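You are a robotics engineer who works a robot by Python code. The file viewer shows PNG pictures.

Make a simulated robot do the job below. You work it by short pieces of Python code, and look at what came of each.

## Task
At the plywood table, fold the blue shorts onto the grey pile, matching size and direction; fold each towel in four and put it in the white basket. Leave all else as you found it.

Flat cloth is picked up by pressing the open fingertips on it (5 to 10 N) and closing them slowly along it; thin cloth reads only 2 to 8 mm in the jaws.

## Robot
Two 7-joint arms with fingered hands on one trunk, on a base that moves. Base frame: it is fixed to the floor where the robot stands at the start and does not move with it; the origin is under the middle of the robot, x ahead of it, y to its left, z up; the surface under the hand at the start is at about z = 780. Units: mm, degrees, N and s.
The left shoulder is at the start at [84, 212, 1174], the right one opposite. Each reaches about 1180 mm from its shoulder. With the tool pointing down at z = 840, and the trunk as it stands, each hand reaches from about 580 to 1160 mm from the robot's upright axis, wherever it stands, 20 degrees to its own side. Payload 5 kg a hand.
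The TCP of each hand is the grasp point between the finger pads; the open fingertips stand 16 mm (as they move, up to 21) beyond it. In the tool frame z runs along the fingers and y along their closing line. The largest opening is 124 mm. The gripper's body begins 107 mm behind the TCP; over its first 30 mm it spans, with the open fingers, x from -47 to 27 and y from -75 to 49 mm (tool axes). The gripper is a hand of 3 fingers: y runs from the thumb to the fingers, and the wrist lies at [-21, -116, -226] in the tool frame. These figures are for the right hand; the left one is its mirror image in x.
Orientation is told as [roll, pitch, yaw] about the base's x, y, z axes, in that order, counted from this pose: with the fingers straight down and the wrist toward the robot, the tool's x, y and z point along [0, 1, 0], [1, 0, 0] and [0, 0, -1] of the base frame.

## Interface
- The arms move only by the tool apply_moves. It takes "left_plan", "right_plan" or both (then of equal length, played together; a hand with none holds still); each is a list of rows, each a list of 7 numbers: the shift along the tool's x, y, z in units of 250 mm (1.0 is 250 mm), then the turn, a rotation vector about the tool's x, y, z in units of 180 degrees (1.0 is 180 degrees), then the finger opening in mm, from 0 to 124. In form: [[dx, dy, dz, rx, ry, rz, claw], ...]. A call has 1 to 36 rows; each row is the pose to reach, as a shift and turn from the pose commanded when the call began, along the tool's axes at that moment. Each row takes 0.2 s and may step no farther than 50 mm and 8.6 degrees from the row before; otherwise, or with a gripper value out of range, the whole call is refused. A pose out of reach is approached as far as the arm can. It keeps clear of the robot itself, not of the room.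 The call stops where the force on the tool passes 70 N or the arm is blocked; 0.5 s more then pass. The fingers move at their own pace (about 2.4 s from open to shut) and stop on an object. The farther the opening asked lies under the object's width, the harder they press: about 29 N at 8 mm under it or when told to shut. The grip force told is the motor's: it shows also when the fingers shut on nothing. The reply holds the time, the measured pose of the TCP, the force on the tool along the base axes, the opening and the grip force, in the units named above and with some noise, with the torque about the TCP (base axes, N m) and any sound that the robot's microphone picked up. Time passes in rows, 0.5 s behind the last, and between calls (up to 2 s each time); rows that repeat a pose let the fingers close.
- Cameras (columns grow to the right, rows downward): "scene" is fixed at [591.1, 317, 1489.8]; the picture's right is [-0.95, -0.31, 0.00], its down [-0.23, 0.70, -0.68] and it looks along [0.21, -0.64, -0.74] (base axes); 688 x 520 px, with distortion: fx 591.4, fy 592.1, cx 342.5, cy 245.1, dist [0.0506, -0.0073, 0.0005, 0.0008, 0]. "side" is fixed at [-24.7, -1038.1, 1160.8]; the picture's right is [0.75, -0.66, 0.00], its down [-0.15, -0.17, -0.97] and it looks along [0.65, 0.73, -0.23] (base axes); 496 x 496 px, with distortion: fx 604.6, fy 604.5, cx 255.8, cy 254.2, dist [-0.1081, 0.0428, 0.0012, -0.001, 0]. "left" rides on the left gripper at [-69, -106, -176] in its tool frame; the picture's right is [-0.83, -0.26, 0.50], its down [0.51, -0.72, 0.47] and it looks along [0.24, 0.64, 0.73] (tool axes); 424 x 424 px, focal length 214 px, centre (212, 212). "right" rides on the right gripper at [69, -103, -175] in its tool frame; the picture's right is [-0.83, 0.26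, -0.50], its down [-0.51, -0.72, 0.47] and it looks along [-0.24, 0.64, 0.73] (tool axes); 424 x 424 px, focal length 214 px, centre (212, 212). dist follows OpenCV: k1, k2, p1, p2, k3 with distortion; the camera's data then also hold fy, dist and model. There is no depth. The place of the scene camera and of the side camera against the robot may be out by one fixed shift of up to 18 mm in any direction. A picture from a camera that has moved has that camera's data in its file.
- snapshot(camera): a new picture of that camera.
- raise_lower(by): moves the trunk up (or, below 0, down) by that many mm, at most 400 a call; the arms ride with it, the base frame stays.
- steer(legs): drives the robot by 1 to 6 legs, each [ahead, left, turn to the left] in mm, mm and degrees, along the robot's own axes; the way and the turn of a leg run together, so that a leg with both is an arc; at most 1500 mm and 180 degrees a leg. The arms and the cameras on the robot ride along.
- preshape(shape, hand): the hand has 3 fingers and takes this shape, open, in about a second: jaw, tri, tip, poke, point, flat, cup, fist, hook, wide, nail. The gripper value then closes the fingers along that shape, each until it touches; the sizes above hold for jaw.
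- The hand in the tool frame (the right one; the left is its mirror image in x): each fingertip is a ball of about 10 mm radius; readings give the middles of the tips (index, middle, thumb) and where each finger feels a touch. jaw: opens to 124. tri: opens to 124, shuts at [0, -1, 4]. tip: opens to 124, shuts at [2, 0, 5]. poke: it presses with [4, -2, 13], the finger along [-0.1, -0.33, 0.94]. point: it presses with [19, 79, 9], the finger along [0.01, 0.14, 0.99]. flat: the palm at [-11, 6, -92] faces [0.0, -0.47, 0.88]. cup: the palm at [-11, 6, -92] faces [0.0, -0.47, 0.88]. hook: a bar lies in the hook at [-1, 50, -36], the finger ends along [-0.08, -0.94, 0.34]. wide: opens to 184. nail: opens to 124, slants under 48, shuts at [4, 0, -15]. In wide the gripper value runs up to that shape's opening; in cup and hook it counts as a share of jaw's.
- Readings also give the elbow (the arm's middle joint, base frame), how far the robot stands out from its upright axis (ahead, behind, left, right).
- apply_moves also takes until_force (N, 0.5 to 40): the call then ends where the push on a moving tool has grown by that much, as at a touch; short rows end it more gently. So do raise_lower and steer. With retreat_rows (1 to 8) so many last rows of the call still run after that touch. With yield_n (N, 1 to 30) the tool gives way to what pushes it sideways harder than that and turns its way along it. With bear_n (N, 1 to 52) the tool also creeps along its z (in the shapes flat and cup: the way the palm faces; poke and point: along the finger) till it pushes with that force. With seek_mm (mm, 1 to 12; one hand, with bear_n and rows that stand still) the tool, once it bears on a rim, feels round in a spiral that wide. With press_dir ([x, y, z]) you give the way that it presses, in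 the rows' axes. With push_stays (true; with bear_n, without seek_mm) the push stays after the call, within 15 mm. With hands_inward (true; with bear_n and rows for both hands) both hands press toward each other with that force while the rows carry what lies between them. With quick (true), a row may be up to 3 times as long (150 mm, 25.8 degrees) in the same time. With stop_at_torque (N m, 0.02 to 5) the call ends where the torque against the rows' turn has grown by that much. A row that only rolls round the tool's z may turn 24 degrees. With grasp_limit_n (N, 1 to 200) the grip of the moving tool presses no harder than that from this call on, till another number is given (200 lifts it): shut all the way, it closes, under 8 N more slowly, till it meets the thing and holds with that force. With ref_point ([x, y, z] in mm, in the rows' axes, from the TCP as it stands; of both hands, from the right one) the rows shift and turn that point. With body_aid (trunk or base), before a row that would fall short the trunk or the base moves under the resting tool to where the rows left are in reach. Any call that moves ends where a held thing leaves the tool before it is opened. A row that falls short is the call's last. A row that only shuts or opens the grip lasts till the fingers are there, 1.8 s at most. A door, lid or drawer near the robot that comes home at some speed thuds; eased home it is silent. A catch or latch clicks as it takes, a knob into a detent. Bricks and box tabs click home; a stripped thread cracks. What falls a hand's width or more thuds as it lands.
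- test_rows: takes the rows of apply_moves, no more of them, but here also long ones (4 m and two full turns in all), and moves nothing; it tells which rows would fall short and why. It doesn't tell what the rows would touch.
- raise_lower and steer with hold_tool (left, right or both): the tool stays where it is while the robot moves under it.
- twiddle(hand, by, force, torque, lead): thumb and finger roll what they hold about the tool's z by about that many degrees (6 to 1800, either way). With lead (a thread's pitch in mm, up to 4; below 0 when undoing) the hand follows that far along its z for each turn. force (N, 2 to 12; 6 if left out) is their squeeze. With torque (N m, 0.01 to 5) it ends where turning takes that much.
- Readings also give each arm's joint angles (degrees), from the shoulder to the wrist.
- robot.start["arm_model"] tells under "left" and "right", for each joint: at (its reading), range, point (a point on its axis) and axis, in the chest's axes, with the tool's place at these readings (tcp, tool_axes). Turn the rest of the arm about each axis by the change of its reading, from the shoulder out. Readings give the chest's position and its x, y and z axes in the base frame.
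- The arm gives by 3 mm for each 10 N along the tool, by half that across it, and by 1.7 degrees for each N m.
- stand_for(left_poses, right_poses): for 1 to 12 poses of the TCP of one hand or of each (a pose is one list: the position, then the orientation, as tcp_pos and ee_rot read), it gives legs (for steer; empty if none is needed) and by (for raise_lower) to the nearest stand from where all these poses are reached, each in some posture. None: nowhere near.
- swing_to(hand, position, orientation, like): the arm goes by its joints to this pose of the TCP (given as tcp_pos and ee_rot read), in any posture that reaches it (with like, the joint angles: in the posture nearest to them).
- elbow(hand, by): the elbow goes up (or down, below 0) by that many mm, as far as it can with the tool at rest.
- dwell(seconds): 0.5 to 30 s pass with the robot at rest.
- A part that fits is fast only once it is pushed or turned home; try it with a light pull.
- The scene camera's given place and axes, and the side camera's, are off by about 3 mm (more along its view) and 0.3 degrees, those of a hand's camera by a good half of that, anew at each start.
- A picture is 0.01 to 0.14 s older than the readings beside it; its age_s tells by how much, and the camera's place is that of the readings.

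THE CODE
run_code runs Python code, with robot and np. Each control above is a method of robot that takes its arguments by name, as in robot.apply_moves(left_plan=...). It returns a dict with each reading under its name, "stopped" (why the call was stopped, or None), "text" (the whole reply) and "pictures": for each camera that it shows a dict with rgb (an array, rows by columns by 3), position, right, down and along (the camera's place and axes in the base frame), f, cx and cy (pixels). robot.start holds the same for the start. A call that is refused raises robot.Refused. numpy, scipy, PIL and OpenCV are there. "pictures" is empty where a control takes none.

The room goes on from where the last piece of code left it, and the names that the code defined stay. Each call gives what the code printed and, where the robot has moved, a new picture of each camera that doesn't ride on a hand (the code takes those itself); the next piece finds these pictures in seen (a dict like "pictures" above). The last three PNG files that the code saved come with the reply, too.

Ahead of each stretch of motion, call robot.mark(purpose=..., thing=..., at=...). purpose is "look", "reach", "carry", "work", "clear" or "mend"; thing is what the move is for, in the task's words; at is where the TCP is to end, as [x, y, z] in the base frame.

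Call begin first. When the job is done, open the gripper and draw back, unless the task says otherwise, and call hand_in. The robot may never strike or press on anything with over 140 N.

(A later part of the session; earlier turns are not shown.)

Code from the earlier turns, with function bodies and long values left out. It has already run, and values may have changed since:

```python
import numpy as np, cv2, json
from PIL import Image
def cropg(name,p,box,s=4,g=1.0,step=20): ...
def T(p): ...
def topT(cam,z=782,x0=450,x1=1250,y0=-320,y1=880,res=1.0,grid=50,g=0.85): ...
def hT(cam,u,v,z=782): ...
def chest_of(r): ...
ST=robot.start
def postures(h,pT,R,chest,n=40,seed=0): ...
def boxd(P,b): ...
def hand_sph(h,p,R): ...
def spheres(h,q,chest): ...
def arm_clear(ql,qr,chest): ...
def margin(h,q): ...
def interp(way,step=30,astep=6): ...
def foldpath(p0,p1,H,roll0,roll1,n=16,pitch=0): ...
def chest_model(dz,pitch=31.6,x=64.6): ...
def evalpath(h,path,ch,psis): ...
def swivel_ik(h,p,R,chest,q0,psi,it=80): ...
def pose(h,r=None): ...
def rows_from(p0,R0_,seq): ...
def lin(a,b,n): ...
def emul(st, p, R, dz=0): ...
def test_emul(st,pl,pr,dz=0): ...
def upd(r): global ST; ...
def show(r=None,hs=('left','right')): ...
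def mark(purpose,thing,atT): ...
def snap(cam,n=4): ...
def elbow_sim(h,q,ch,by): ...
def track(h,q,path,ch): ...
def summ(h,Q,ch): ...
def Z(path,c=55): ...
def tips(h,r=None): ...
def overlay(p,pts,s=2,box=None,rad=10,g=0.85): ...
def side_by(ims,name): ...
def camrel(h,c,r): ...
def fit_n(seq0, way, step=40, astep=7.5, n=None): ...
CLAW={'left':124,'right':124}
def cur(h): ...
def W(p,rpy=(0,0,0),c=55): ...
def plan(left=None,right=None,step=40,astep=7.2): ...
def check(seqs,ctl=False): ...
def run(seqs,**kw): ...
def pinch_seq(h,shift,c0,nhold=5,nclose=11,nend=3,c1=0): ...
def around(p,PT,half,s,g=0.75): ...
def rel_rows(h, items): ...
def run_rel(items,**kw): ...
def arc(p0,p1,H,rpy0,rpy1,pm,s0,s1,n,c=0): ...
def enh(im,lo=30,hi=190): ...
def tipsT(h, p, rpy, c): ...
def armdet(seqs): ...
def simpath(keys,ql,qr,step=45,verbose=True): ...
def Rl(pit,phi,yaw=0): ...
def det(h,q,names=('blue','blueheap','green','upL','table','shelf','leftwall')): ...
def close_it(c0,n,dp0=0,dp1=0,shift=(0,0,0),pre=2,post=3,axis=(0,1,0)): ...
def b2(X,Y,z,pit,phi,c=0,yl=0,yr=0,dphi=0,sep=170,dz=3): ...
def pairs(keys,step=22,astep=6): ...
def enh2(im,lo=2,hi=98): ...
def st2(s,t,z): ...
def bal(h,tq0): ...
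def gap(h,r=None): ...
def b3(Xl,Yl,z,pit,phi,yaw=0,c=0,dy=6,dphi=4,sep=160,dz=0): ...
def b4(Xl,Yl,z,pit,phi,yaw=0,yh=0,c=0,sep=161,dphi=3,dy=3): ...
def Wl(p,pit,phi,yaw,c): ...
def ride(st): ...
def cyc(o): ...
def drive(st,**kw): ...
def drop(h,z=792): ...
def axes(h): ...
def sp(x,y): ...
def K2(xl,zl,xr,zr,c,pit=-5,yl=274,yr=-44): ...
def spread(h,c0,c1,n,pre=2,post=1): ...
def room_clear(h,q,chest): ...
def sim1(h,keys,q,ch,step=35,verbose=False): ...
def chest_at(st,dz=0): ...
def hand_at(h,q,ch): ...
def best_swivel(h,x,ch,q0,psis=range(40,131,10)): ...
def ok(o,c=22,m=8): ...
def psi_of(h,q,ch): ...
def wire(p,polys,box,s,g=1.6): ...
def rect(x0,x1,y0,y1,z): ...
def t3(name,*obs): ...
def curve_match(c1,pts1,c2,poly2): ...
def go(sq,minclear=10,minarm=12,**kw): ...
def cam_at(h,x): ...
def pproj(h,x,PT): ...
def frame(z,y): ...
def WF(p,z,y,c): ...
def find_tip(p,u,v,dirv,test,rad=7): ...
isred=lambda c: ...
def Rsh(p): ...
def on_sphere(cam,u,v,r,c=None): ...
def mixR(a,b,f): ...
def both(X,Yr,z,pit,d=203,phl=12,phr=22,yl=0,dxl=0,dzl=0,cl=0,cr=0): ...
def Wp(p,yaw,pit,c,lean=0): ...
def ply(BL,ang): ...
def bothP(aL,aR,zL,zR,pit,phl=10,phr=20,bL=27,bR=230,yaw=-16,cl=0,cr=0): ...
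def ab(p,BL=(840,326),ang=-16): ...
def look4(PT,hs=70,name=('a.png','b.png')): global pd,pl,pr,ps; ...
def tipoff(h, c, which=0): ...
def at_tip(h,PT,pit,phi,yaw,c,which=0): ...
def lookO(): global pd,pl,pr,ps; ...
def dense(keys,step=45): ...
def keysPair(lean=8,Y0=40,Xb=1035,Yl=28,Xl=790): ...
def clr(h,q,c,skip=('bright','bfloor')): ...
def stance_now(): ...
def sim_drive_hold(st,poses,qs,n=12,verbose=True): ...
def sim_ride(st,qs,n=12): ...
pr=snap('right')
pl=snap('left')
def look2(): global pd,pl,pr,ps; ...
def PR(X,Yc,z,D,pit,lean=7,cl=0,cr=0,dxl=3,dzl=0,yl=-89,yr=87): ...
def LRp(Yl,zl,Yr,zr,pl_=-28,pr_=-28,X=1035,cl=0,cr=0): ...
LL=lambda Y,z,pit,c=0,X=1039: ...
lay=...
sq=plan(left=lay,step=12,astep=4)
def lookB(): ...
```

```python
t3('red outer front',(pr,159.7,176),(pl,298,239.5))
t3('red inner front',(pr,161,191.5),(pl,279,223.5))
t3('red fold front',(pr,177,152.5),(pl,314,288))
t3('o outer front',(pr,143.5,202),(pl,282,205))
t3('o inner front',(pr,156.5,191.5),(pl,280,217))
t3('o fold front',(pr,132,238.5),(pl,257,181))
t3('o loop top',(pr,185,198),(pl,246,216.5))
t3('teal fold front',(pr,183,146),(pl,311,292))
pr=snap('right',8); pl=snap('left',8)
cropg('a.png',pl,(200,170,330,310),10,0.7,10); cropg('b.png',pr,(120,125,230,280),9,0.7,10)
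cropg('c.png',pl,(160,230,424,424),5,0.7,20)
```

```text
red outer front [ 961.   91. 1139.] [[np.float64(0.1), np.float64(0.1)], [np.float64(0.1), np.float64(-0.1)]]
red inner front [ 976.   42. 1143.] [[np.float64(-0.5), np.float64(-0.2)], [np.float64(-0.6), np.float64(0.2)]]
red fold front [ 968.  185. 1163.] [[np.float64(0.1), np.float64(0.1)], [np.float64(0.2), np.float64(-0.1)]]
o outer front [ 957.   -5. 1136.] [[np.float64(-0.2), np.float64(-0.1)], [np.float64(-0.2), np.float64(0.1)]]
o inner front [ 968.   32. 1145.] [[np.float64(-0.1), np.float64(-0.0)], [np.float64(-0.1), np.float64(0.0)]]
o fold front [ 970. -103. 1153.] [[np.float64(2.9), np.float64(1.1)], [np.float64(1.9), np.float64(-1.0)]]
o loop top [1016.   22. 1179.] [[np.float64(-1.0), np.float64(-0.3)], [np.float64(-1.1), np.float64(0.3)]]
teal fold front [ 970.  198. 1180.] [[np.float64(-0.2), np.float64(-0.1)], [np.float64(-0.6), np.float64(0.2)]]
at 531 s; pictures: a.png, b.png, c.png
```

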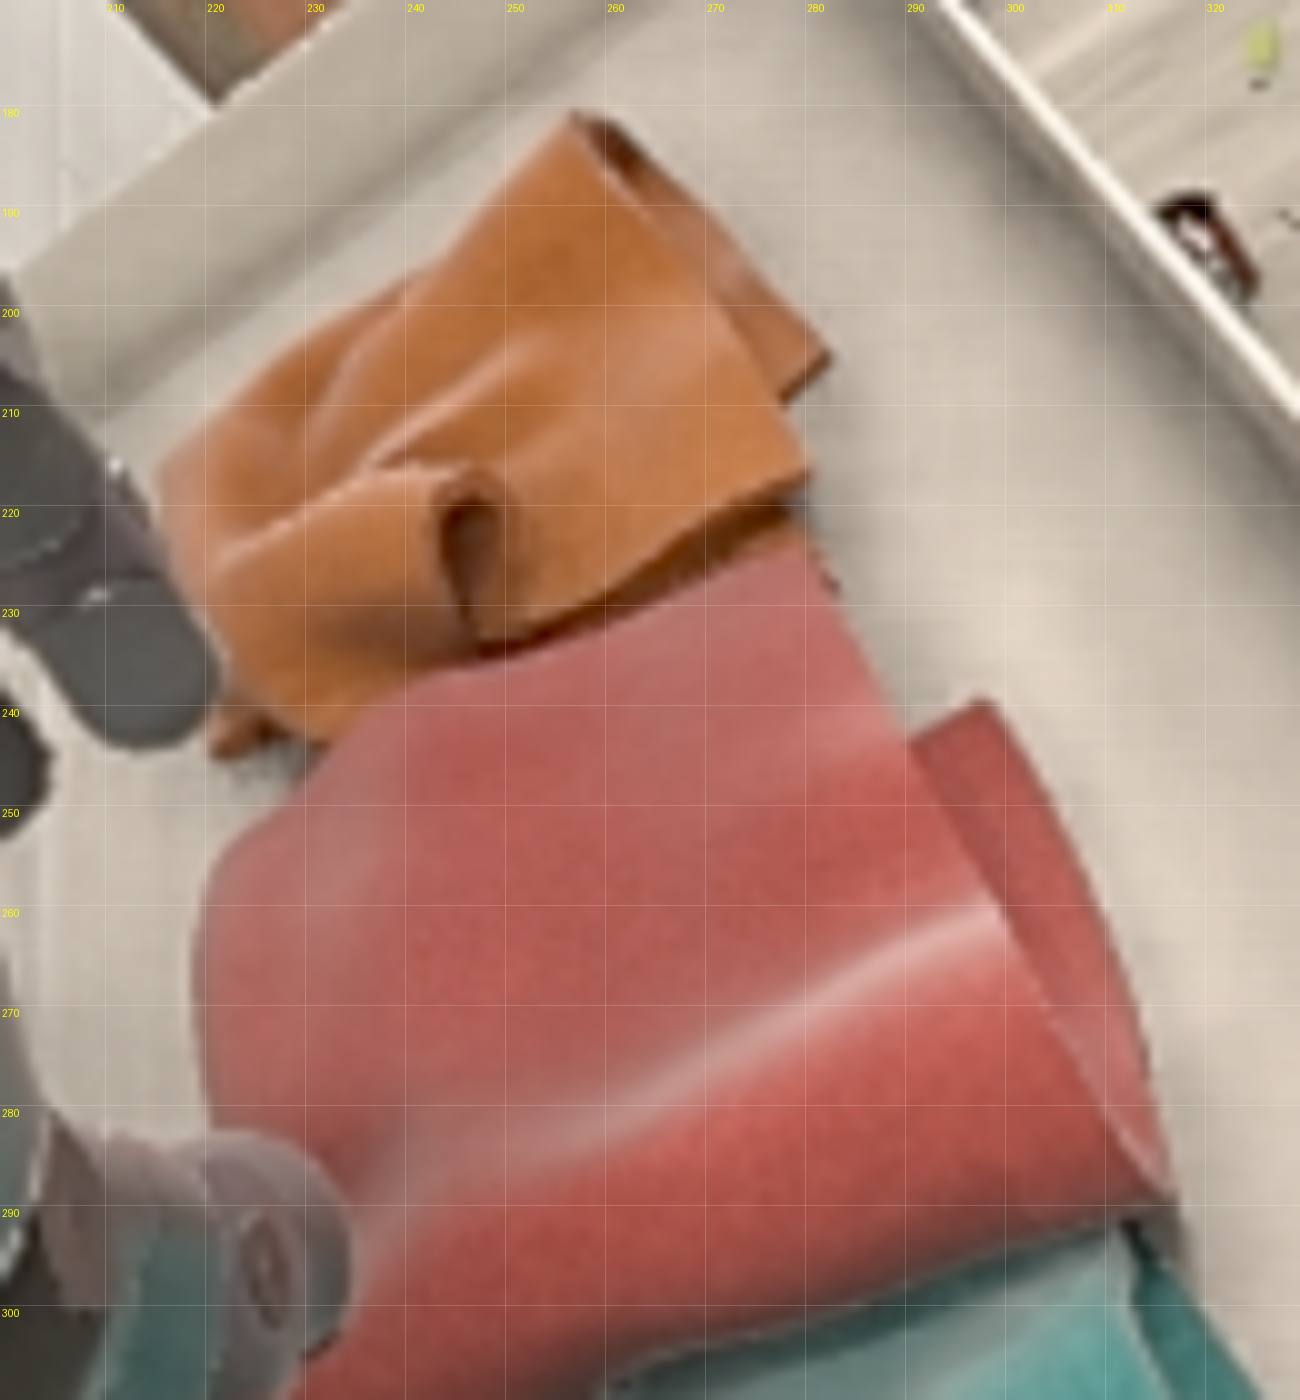

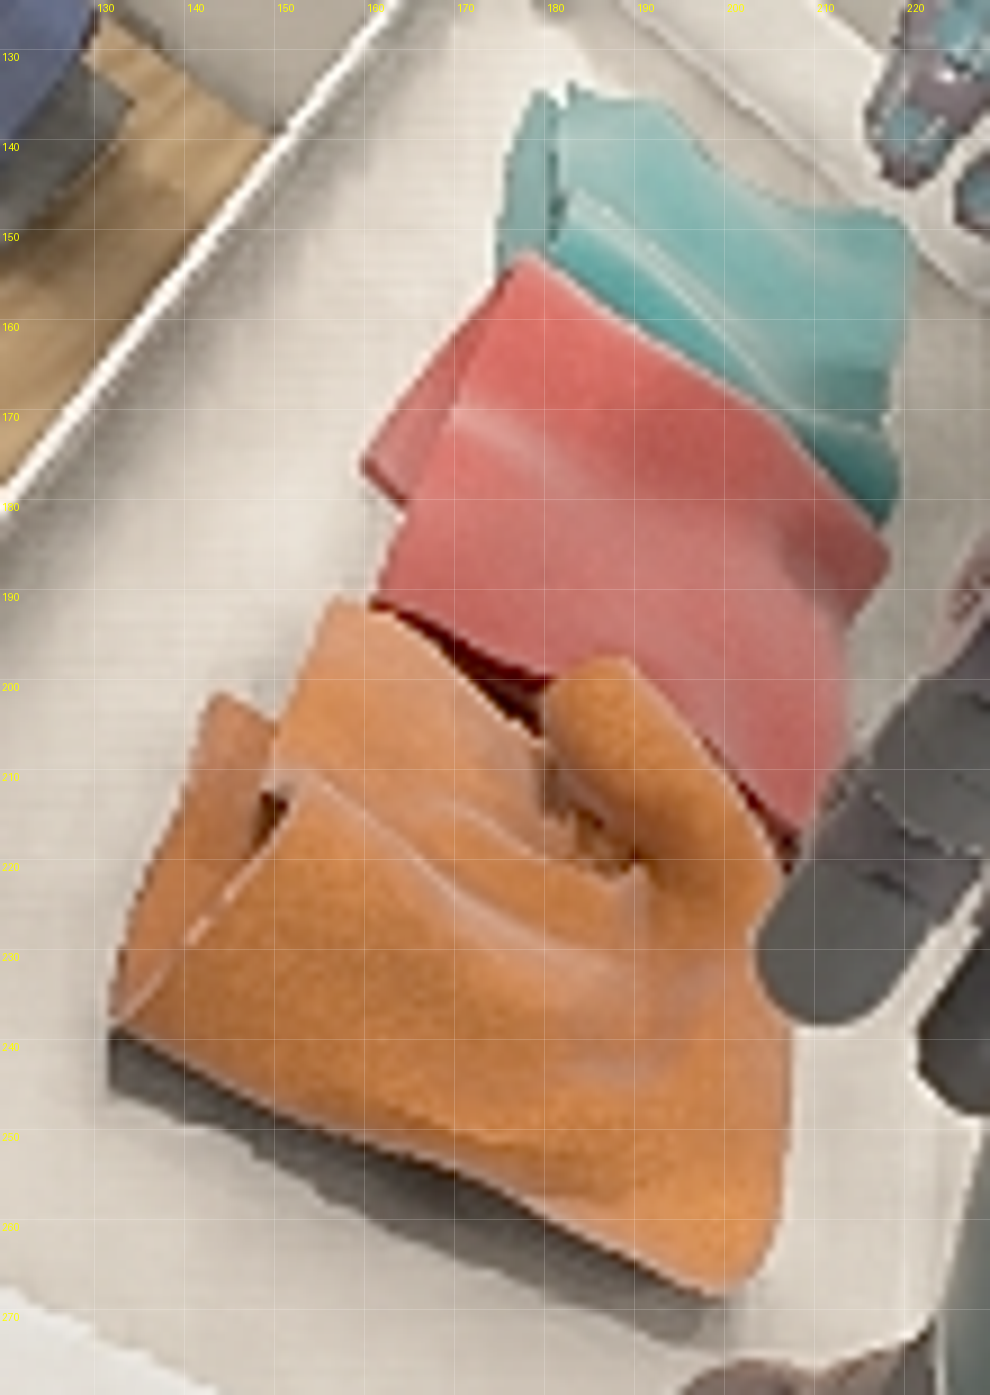

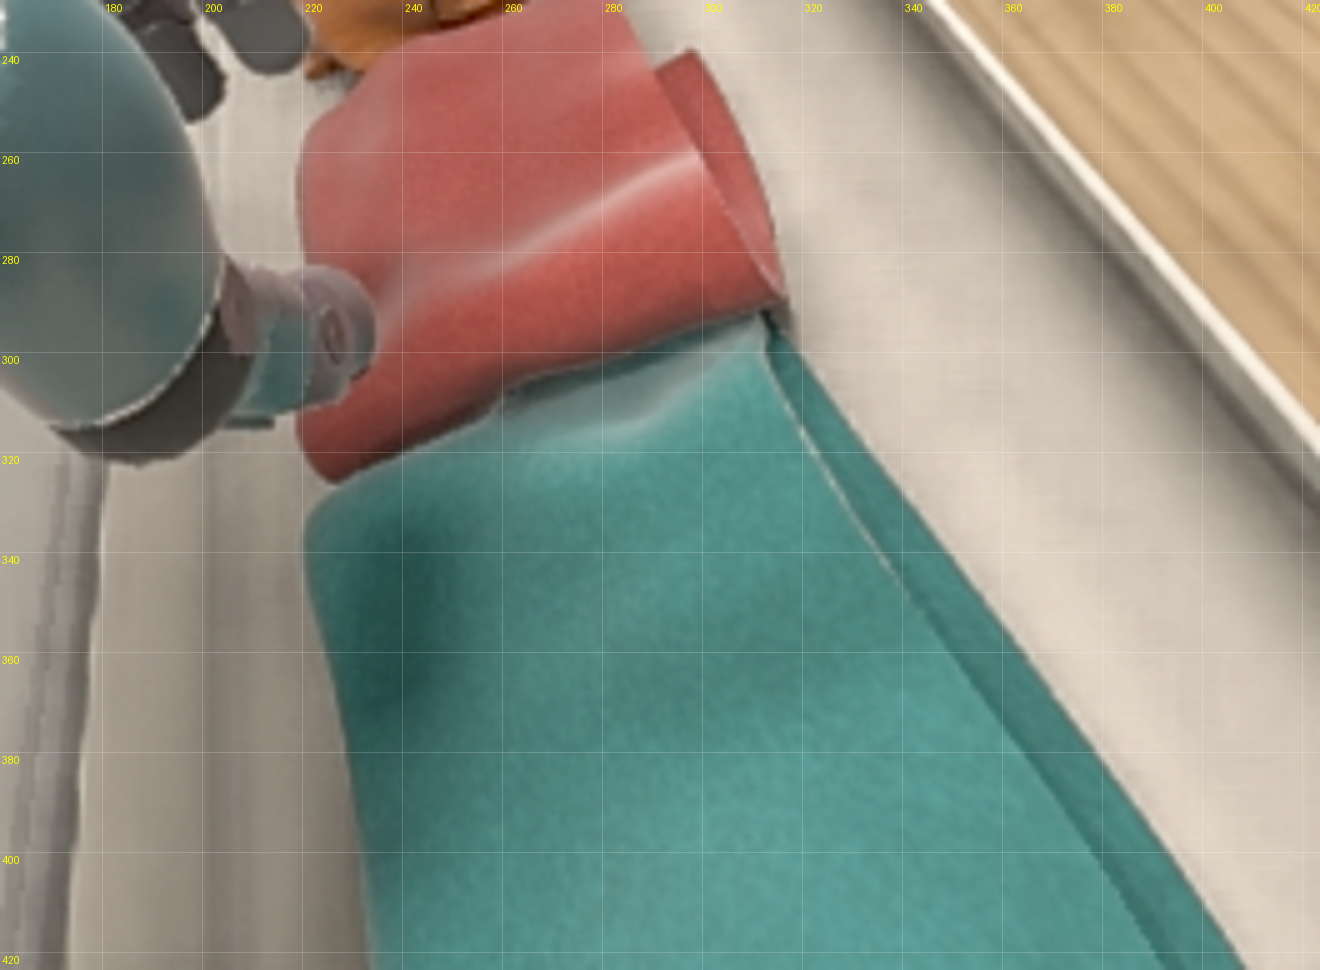

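```python
print('left-frame corners',hT(pl,298,239.5,1139),hT(pl,282,205,1138),hT(pl,290.5,244,1139),hT(pl,277.5,209.5,1138))
mark('work','red and orange towels',(962,43,1178))
r=upd(robot.preshape(shape='tip',hand='left')); show(r,('left',)); print(r['left_fingertips'],r['left_shape'])
CLAW['left']=r['left_grip_width']
sq=plan(left=[Wl((990,90,1235),-8,5,-89,94),Wl((962,43,1185),-1.5,4,-89,94)],step=25)
r=go(sq,minclear=8,minarm=10)
print(r['left_fingertips'],T(tips('left')))
look2()
cropg('a.png',pl,(130,130,330,330),6,0.7,20); cropg('c.png',pr,(90,110,290,310),6,0.7,20)
```

```text
left-frame corners [ 960.9   90.7 1139. ] [ 955.9   -1.6 1138. ] [ 973.8   91.1 1139. ] [ 967.     2.4 1138. ]
t 531.5 stopped None base [137.4, -109.2, -45.8] chest [181.2, -160.5, 1182.5]
  left T [1030.2  175.1 1264.9] rpy [  7.1 -18.  -88.9] F [-0.4 -1.  -0.3] w 122.8 g 0.0 el [ 647.  495. 1251.] q [136.  56. -77.  70. 133. -81. -57.] ('backwall', 92)
[[-1.2, 69.4, 2.8], [13.0, -3.6, -51.1], [-0.1, -71.3, 2.6]] tip
left 9 err 0 margin 32 ('bfront', 29) at 8 end q [138.  51. -85.  89. 121. -75. -39.] el [ 670.  463. 1266.]
arms 133
t 533.8 stopped None base [137.4, -109.2, -45.8] chest [180.7, -160.2, 1186.1]
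  left T [ 961.7   42.2 1184. ] rpy [  4.2  -1.7 -89. ] F [-1.2 -0.7 -0.1] w 94.7 g 0.0 el [ 670.  464. 1265.] q [137.  52. -84.  89. 120. -75. -39.] ('bfront', 29)
  extra {"left joints allow a turn about the tool's z of": [120.0, -220.0]}
[[0.2, 57.6, 5.0], [12.3, -4.4, -57.5], [-0.2, -56.4, 3.2]] [[ 963.3  -15.5 1180.7]
 [ 969.6   48.5 1242.1]
 [ 960.7   98.5 1179.1]]
at 534 s; pictures: scene, side, b.png, a.png, c.png
```

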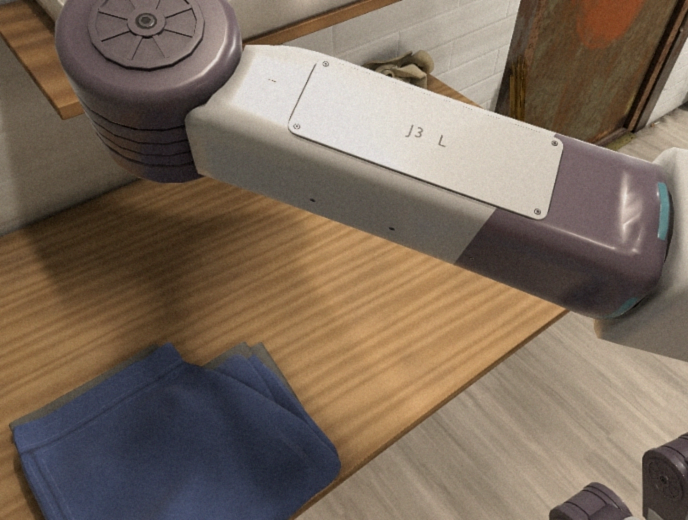

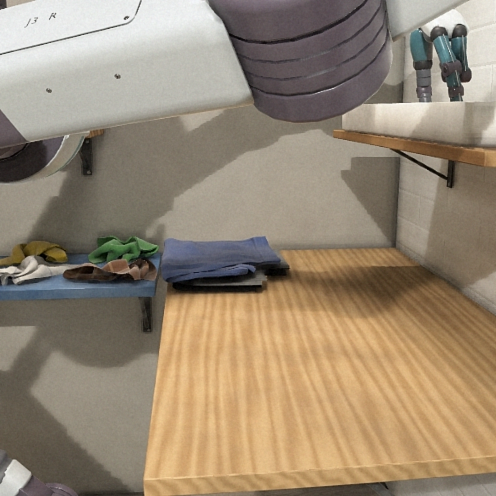

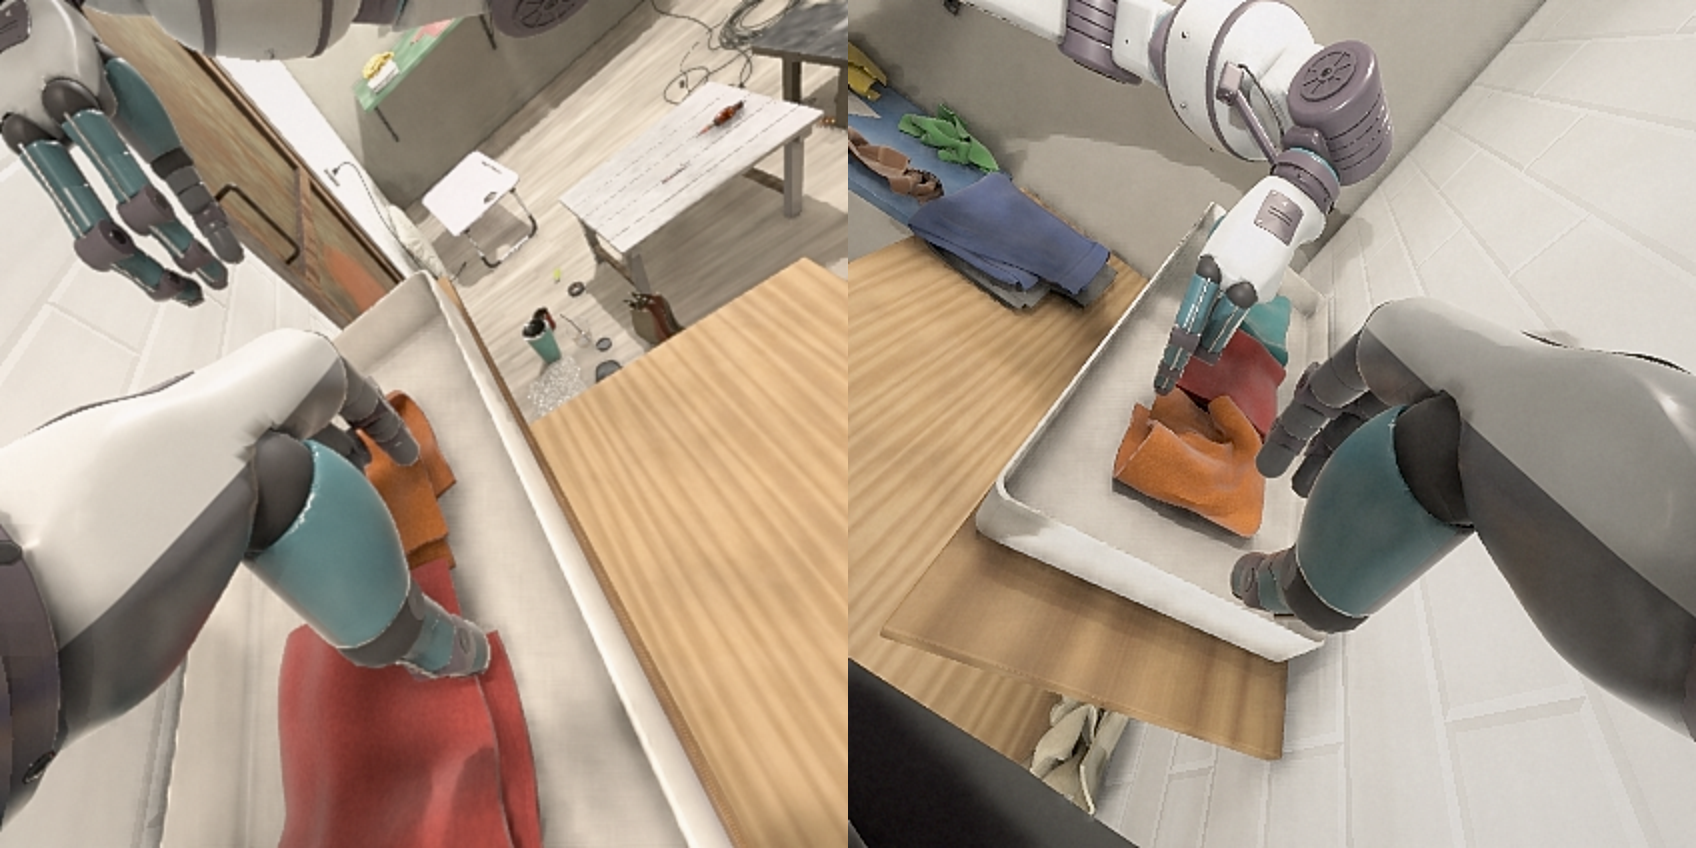

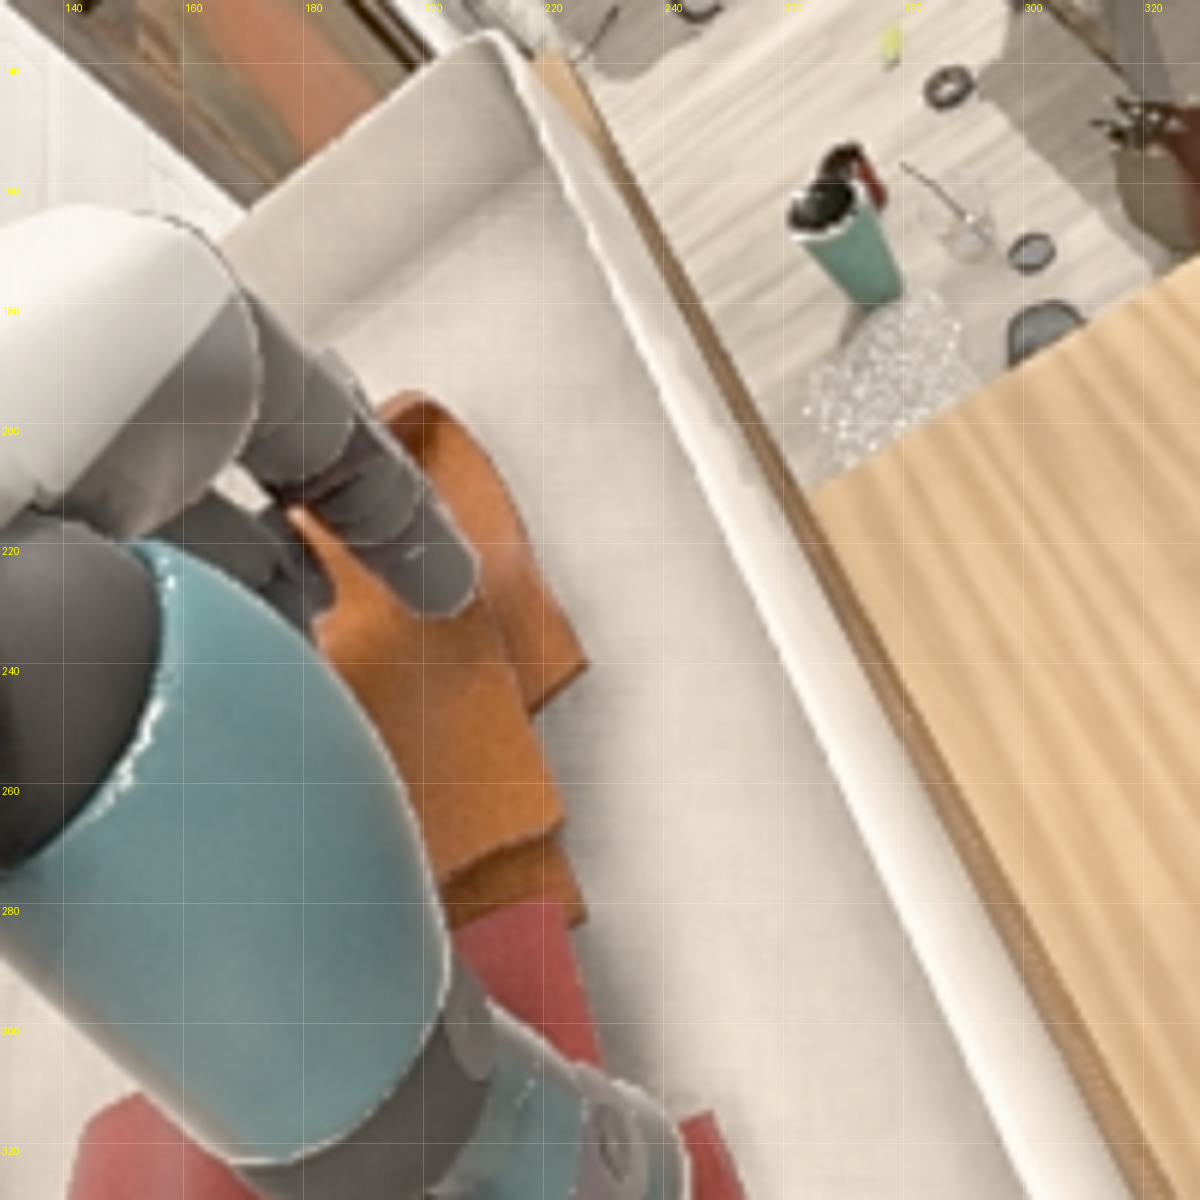

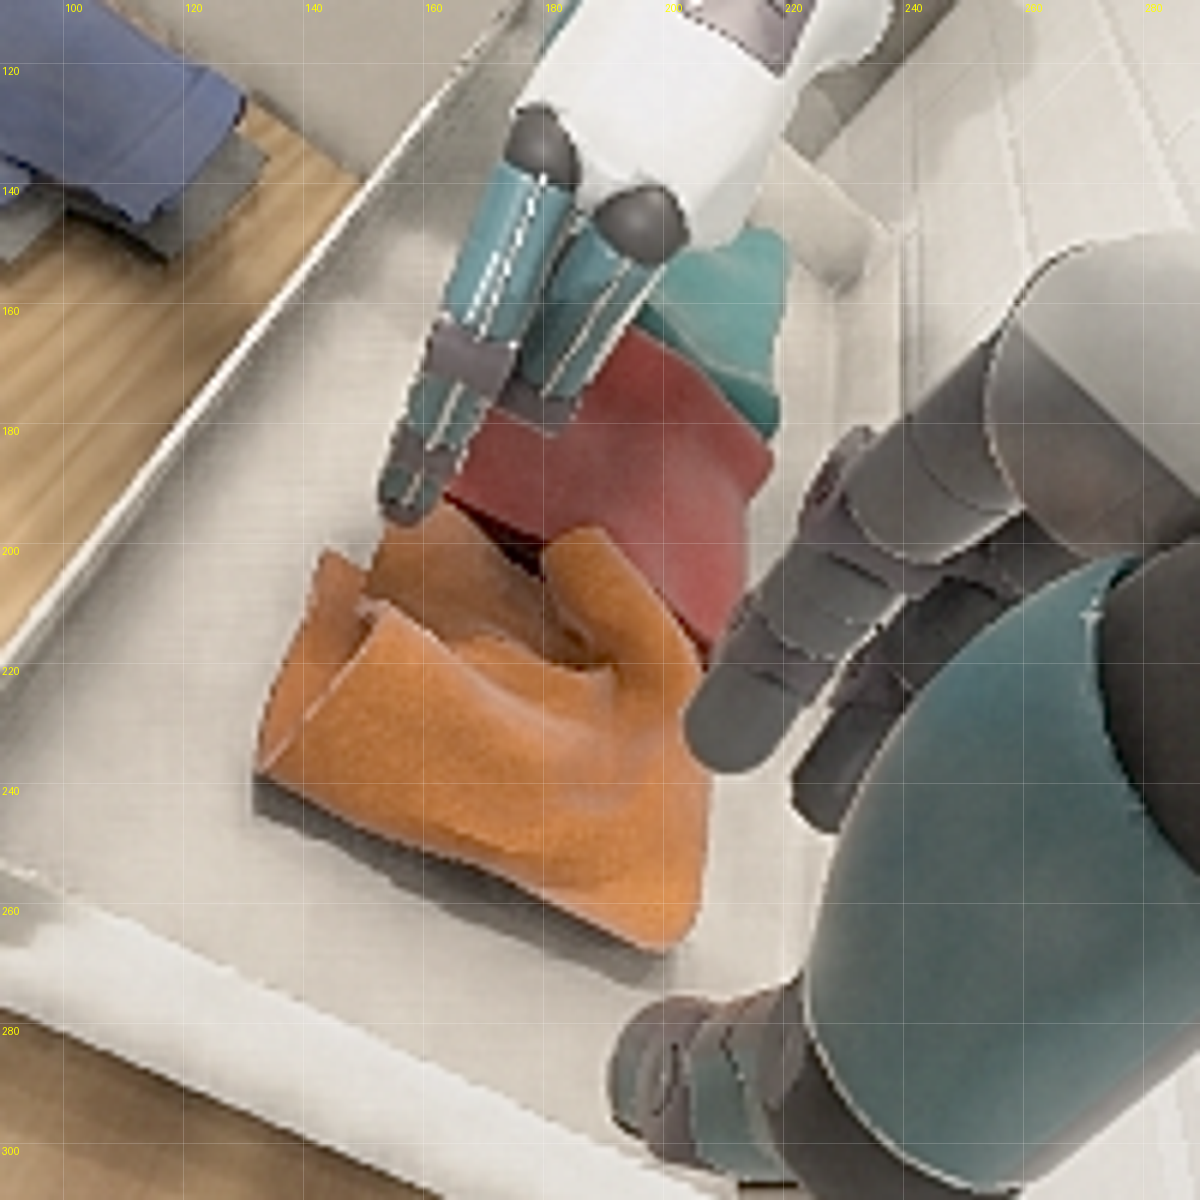

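```python
print('o corner',hT(pl,227,240,1138),'o strip',hT(pl,218.5,248,1138),hT(pl,218.5,248,1146),'edge',hT(pl,220,228,1138))
print('r corner',hT(pl,248,314.5,1138),'r top edge',hT(pl,230,307,1146),hT(pl,240,339,1148),'r strip edge',hT(pl,257,340,1138))
print('o top corner',hT(pl,223.5,267,1146),'o inner corner',hT(pl,227,282,1139))
print('rim',hT(pl,260,235,1186),hT(pl,290,290,1186))
im=topT(pl,1140,920,1040,-80,180,0.2,10); im.save('a.png')
```

```text
o corner [ 953.9   -3.3 1138. ] o strip [ 968.9    0.6 1138. ] [ 965.1    6.1 1146. ] edge [ 957.9  -26.4 1138. ]
r corner [ 958.6   89.  1138. ] r top edge [ 972.    77.3 1146. ] [ 970.   108.5 1148. ] r strip edge [ 958.   112.7 1138. ]
o top corner [ 966.    32.8 1146. ] o inner corner [ 970.5   48.  1139. ]
rim [ 902.2   44.8 1186. ] [ 899.7   99.3 1186. ]
at 534 s; pictures: a.png
```

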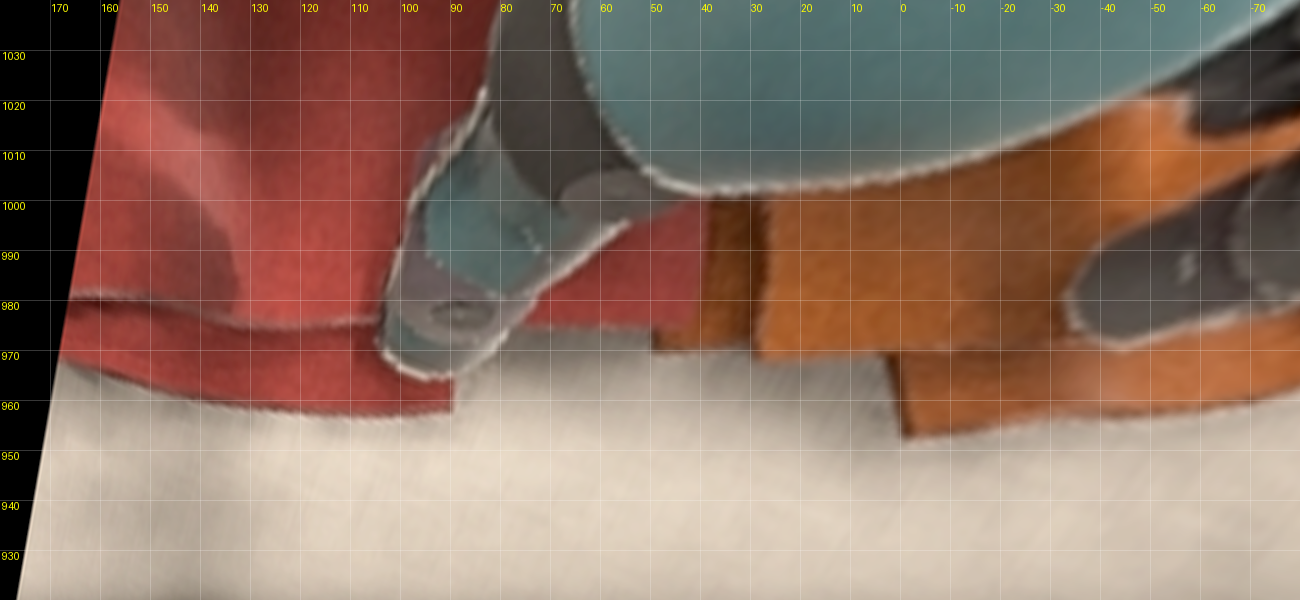

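```python
mark('work','red and orange towels',(960,44,1152))
sq=plan(left=[Wl((960,44,1158),-0.8,3,-92.3,94)],step=10)
r=go(sq,minclear=0,minarm=10)
tq0=T(ST['left_wrist_torque'])
it=[([0,0,0],[0,0,0],94)]*5+[([0,0,0],[0,0,0],c) for c in np.linspace(94,30,11)[1:]]+[([0,0,0],[0,0,0],30)]
r=run_rel({'left':it},bear_n=4.5)
bal('left',tq0); print(T(tips('left')))
look2()
cropg('a.png',pl,(130,130,330,330),6,0.7,20); cropg('c.png',pr,(90,110,290,310),6,0.7,20)
```

```text
left 5 err 0 margin 34 ('bfront', 7) at 4 end q [135.  51. -84.  89. 122. -76. -43.] el [ 674.  462. 1255.]
arms 134
t 535.3 stopped None base [137.5, -109.2, -45.8] chest [181.1, -160.2, 1186.5]
  left T [ 960.    44.6 1158.7] rpy [  2.7  -0.6 -92.5] F [-0.8 -0.9  0. ] w 95.1 g 0.1 el [ 674.  461. 1257.] q [135.  51. -85.  88. 122. -76. -43.] ('bfront', 8)
  extra {"left joints allow a turn about the tool's z of": [120.0, -220.0]}
t 542.4 stopped None base [137.4, -109.2, -45.8] chest [179.9, -159.8, 1186.7]
  left T [ 959.7   43.7 1148.6] rpy [  2.8  -0.6 -92.5] F [-1.1 -1.5  5.2] w 29.6 g 0.1 el [ 675.  463. 1251.] q [134.  51. -85.  89. 121. -76. -43.] ('bfront', 3)
  extra {'left_mean force': [-1.19, -0.23, 3.21], 'right_mean force': [-0.19, -0.38, 0.46], "left joints allow a turn about the tool's z of": [120.0, -220.0]}
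   tq [ 21.4 -13.1   4. ] tips [[-1.4, 26.4, 5.1], [13.5, -4.2, -56.6], [1.6, -26.3, 4.1]]
left centre of pressure along closing line, mm (neg=thumb): -15.0 F 5.2
[[ 957.4   17.4 1143.7]
 [ 970.6   48.1 1205.7]
 [ 962.6   69.9 1144.3]]
at 543 s; pictures: scene, side, b.png, a.png, c.png
```

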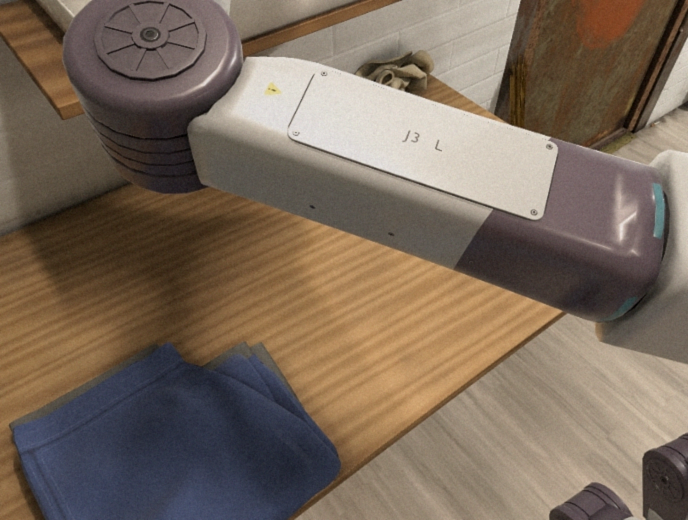

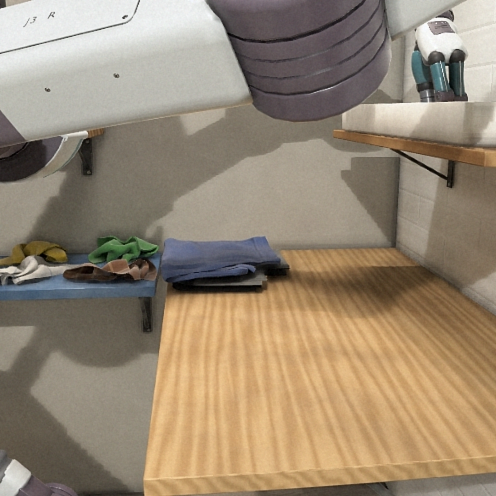

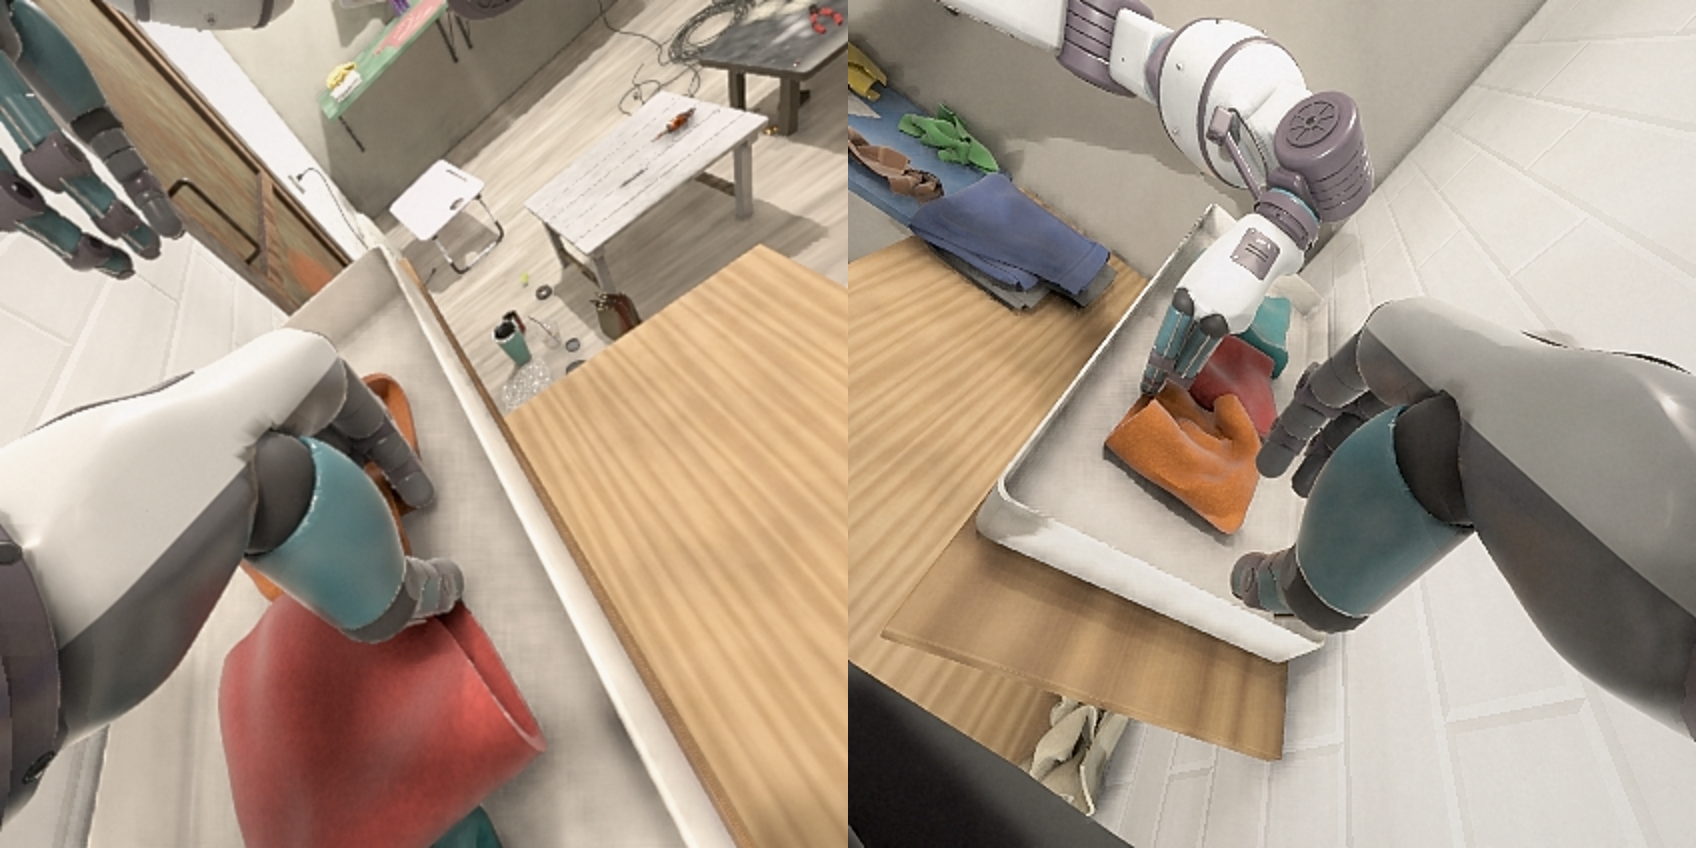

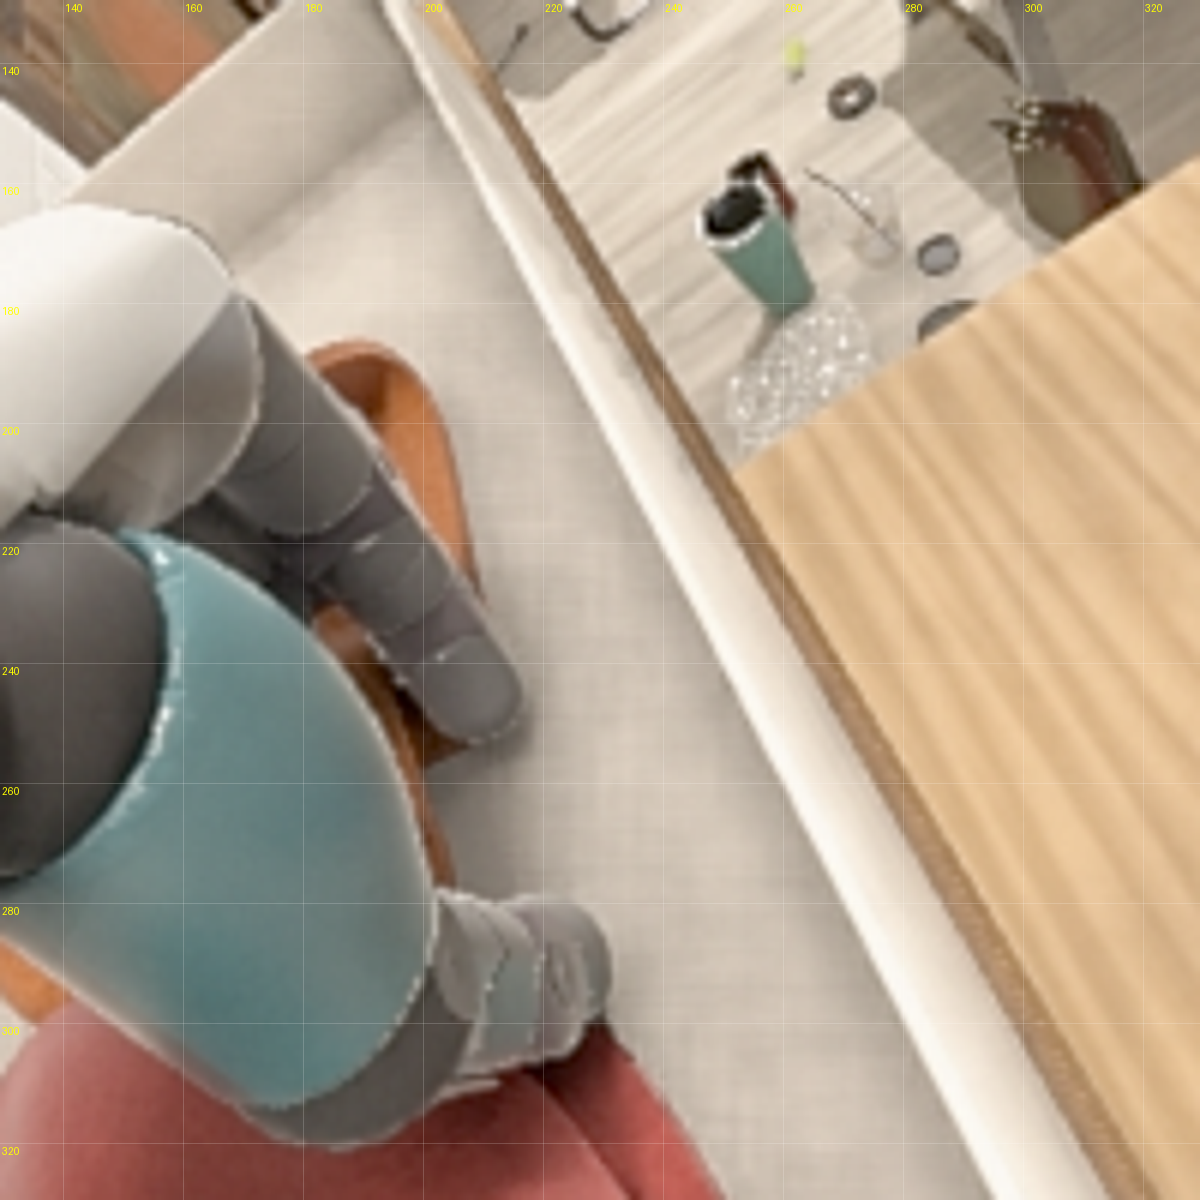

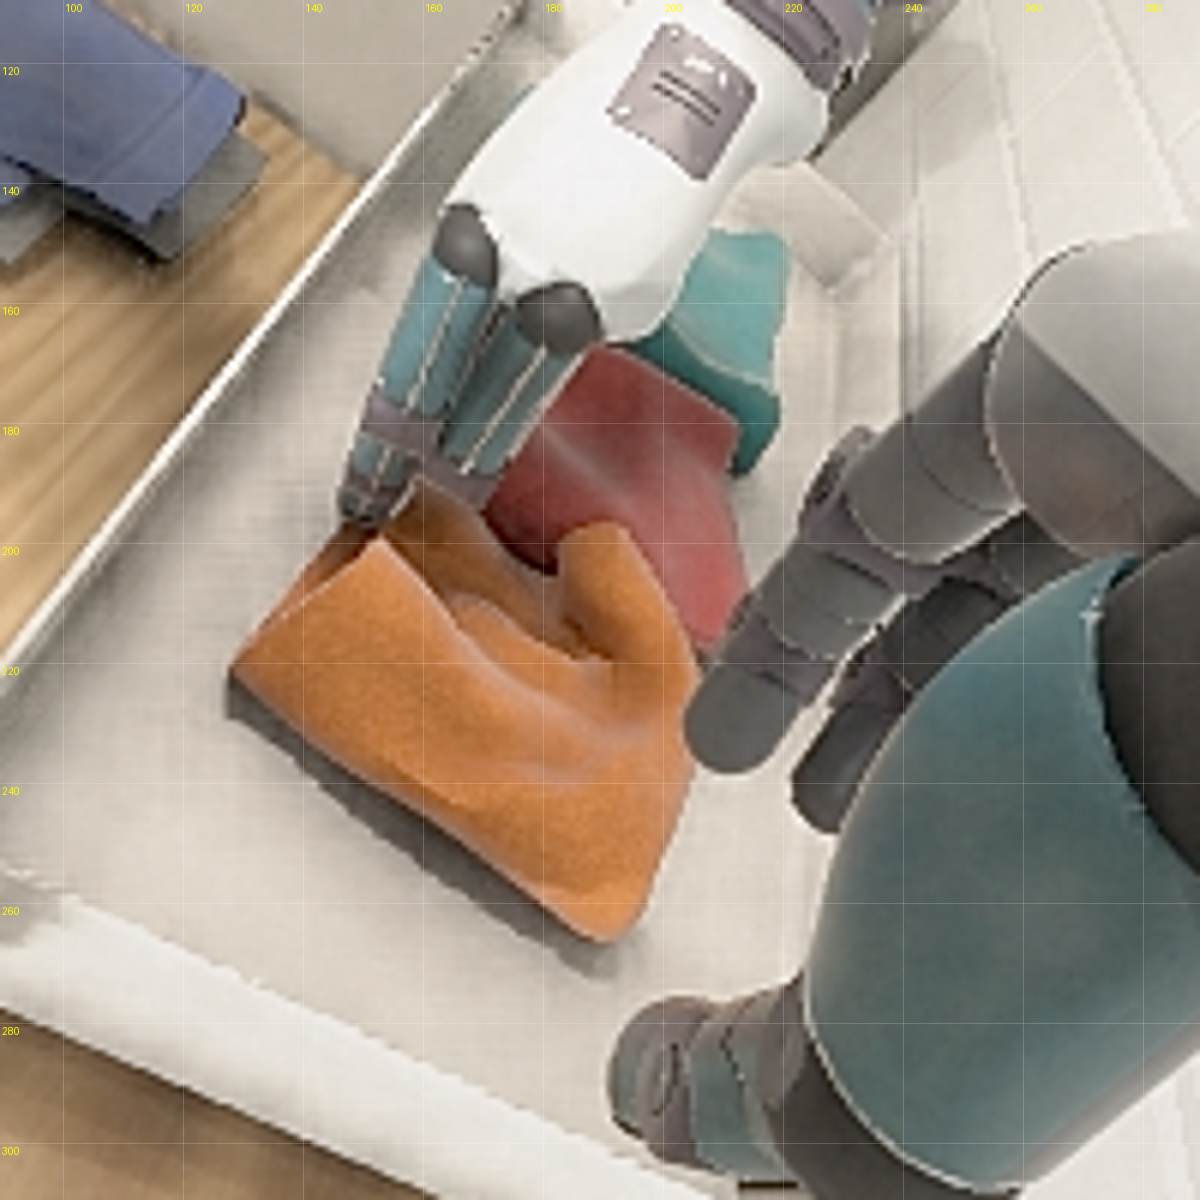

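```python
mark('work','orange towel',(995,55,1240))
sq=plan(left=[Wl((958,44,1180),-0.8,3,-92,30),Wl((975,50,1215),-3,4,-91,24),Wl((995,60,1240),-6,5,-90,20)],step=20)
r=go(sq,minclear=0,minarm=10)
look2()
cropg('a.png',pl,(160,160,360,400),6,0.7,20); cropg('c.png',pr,(90,110,290,310),6,0.7,20)
```

```text
left 8 err 0 margin 32 ('bfront', 7) at 0 end q [138.  49. -81.  79. 125. -79. -45.] el [ 677.  450. 1278.]
arms 130
t 544.6 stopped None base [137.4, -109.2, -45.8] chest [180.7, -160.0, 1185.8]
  left T [ 995.9   60.9 1237.1] rpy [  5.1  -5.9 -89.9] F [-0.7 -1.1 -0.4] w 19.6 g 0.0 el [ 678.  451. 1273.] q [137.  50. -80.  80. 124. -79. -45.] ('bfront', 93)
  extra {"left joints allow a turn about the tool's z of": [90.0, -230.0]}
at 545 s; pictures: scene, side, b.png, a.png, c.png
```

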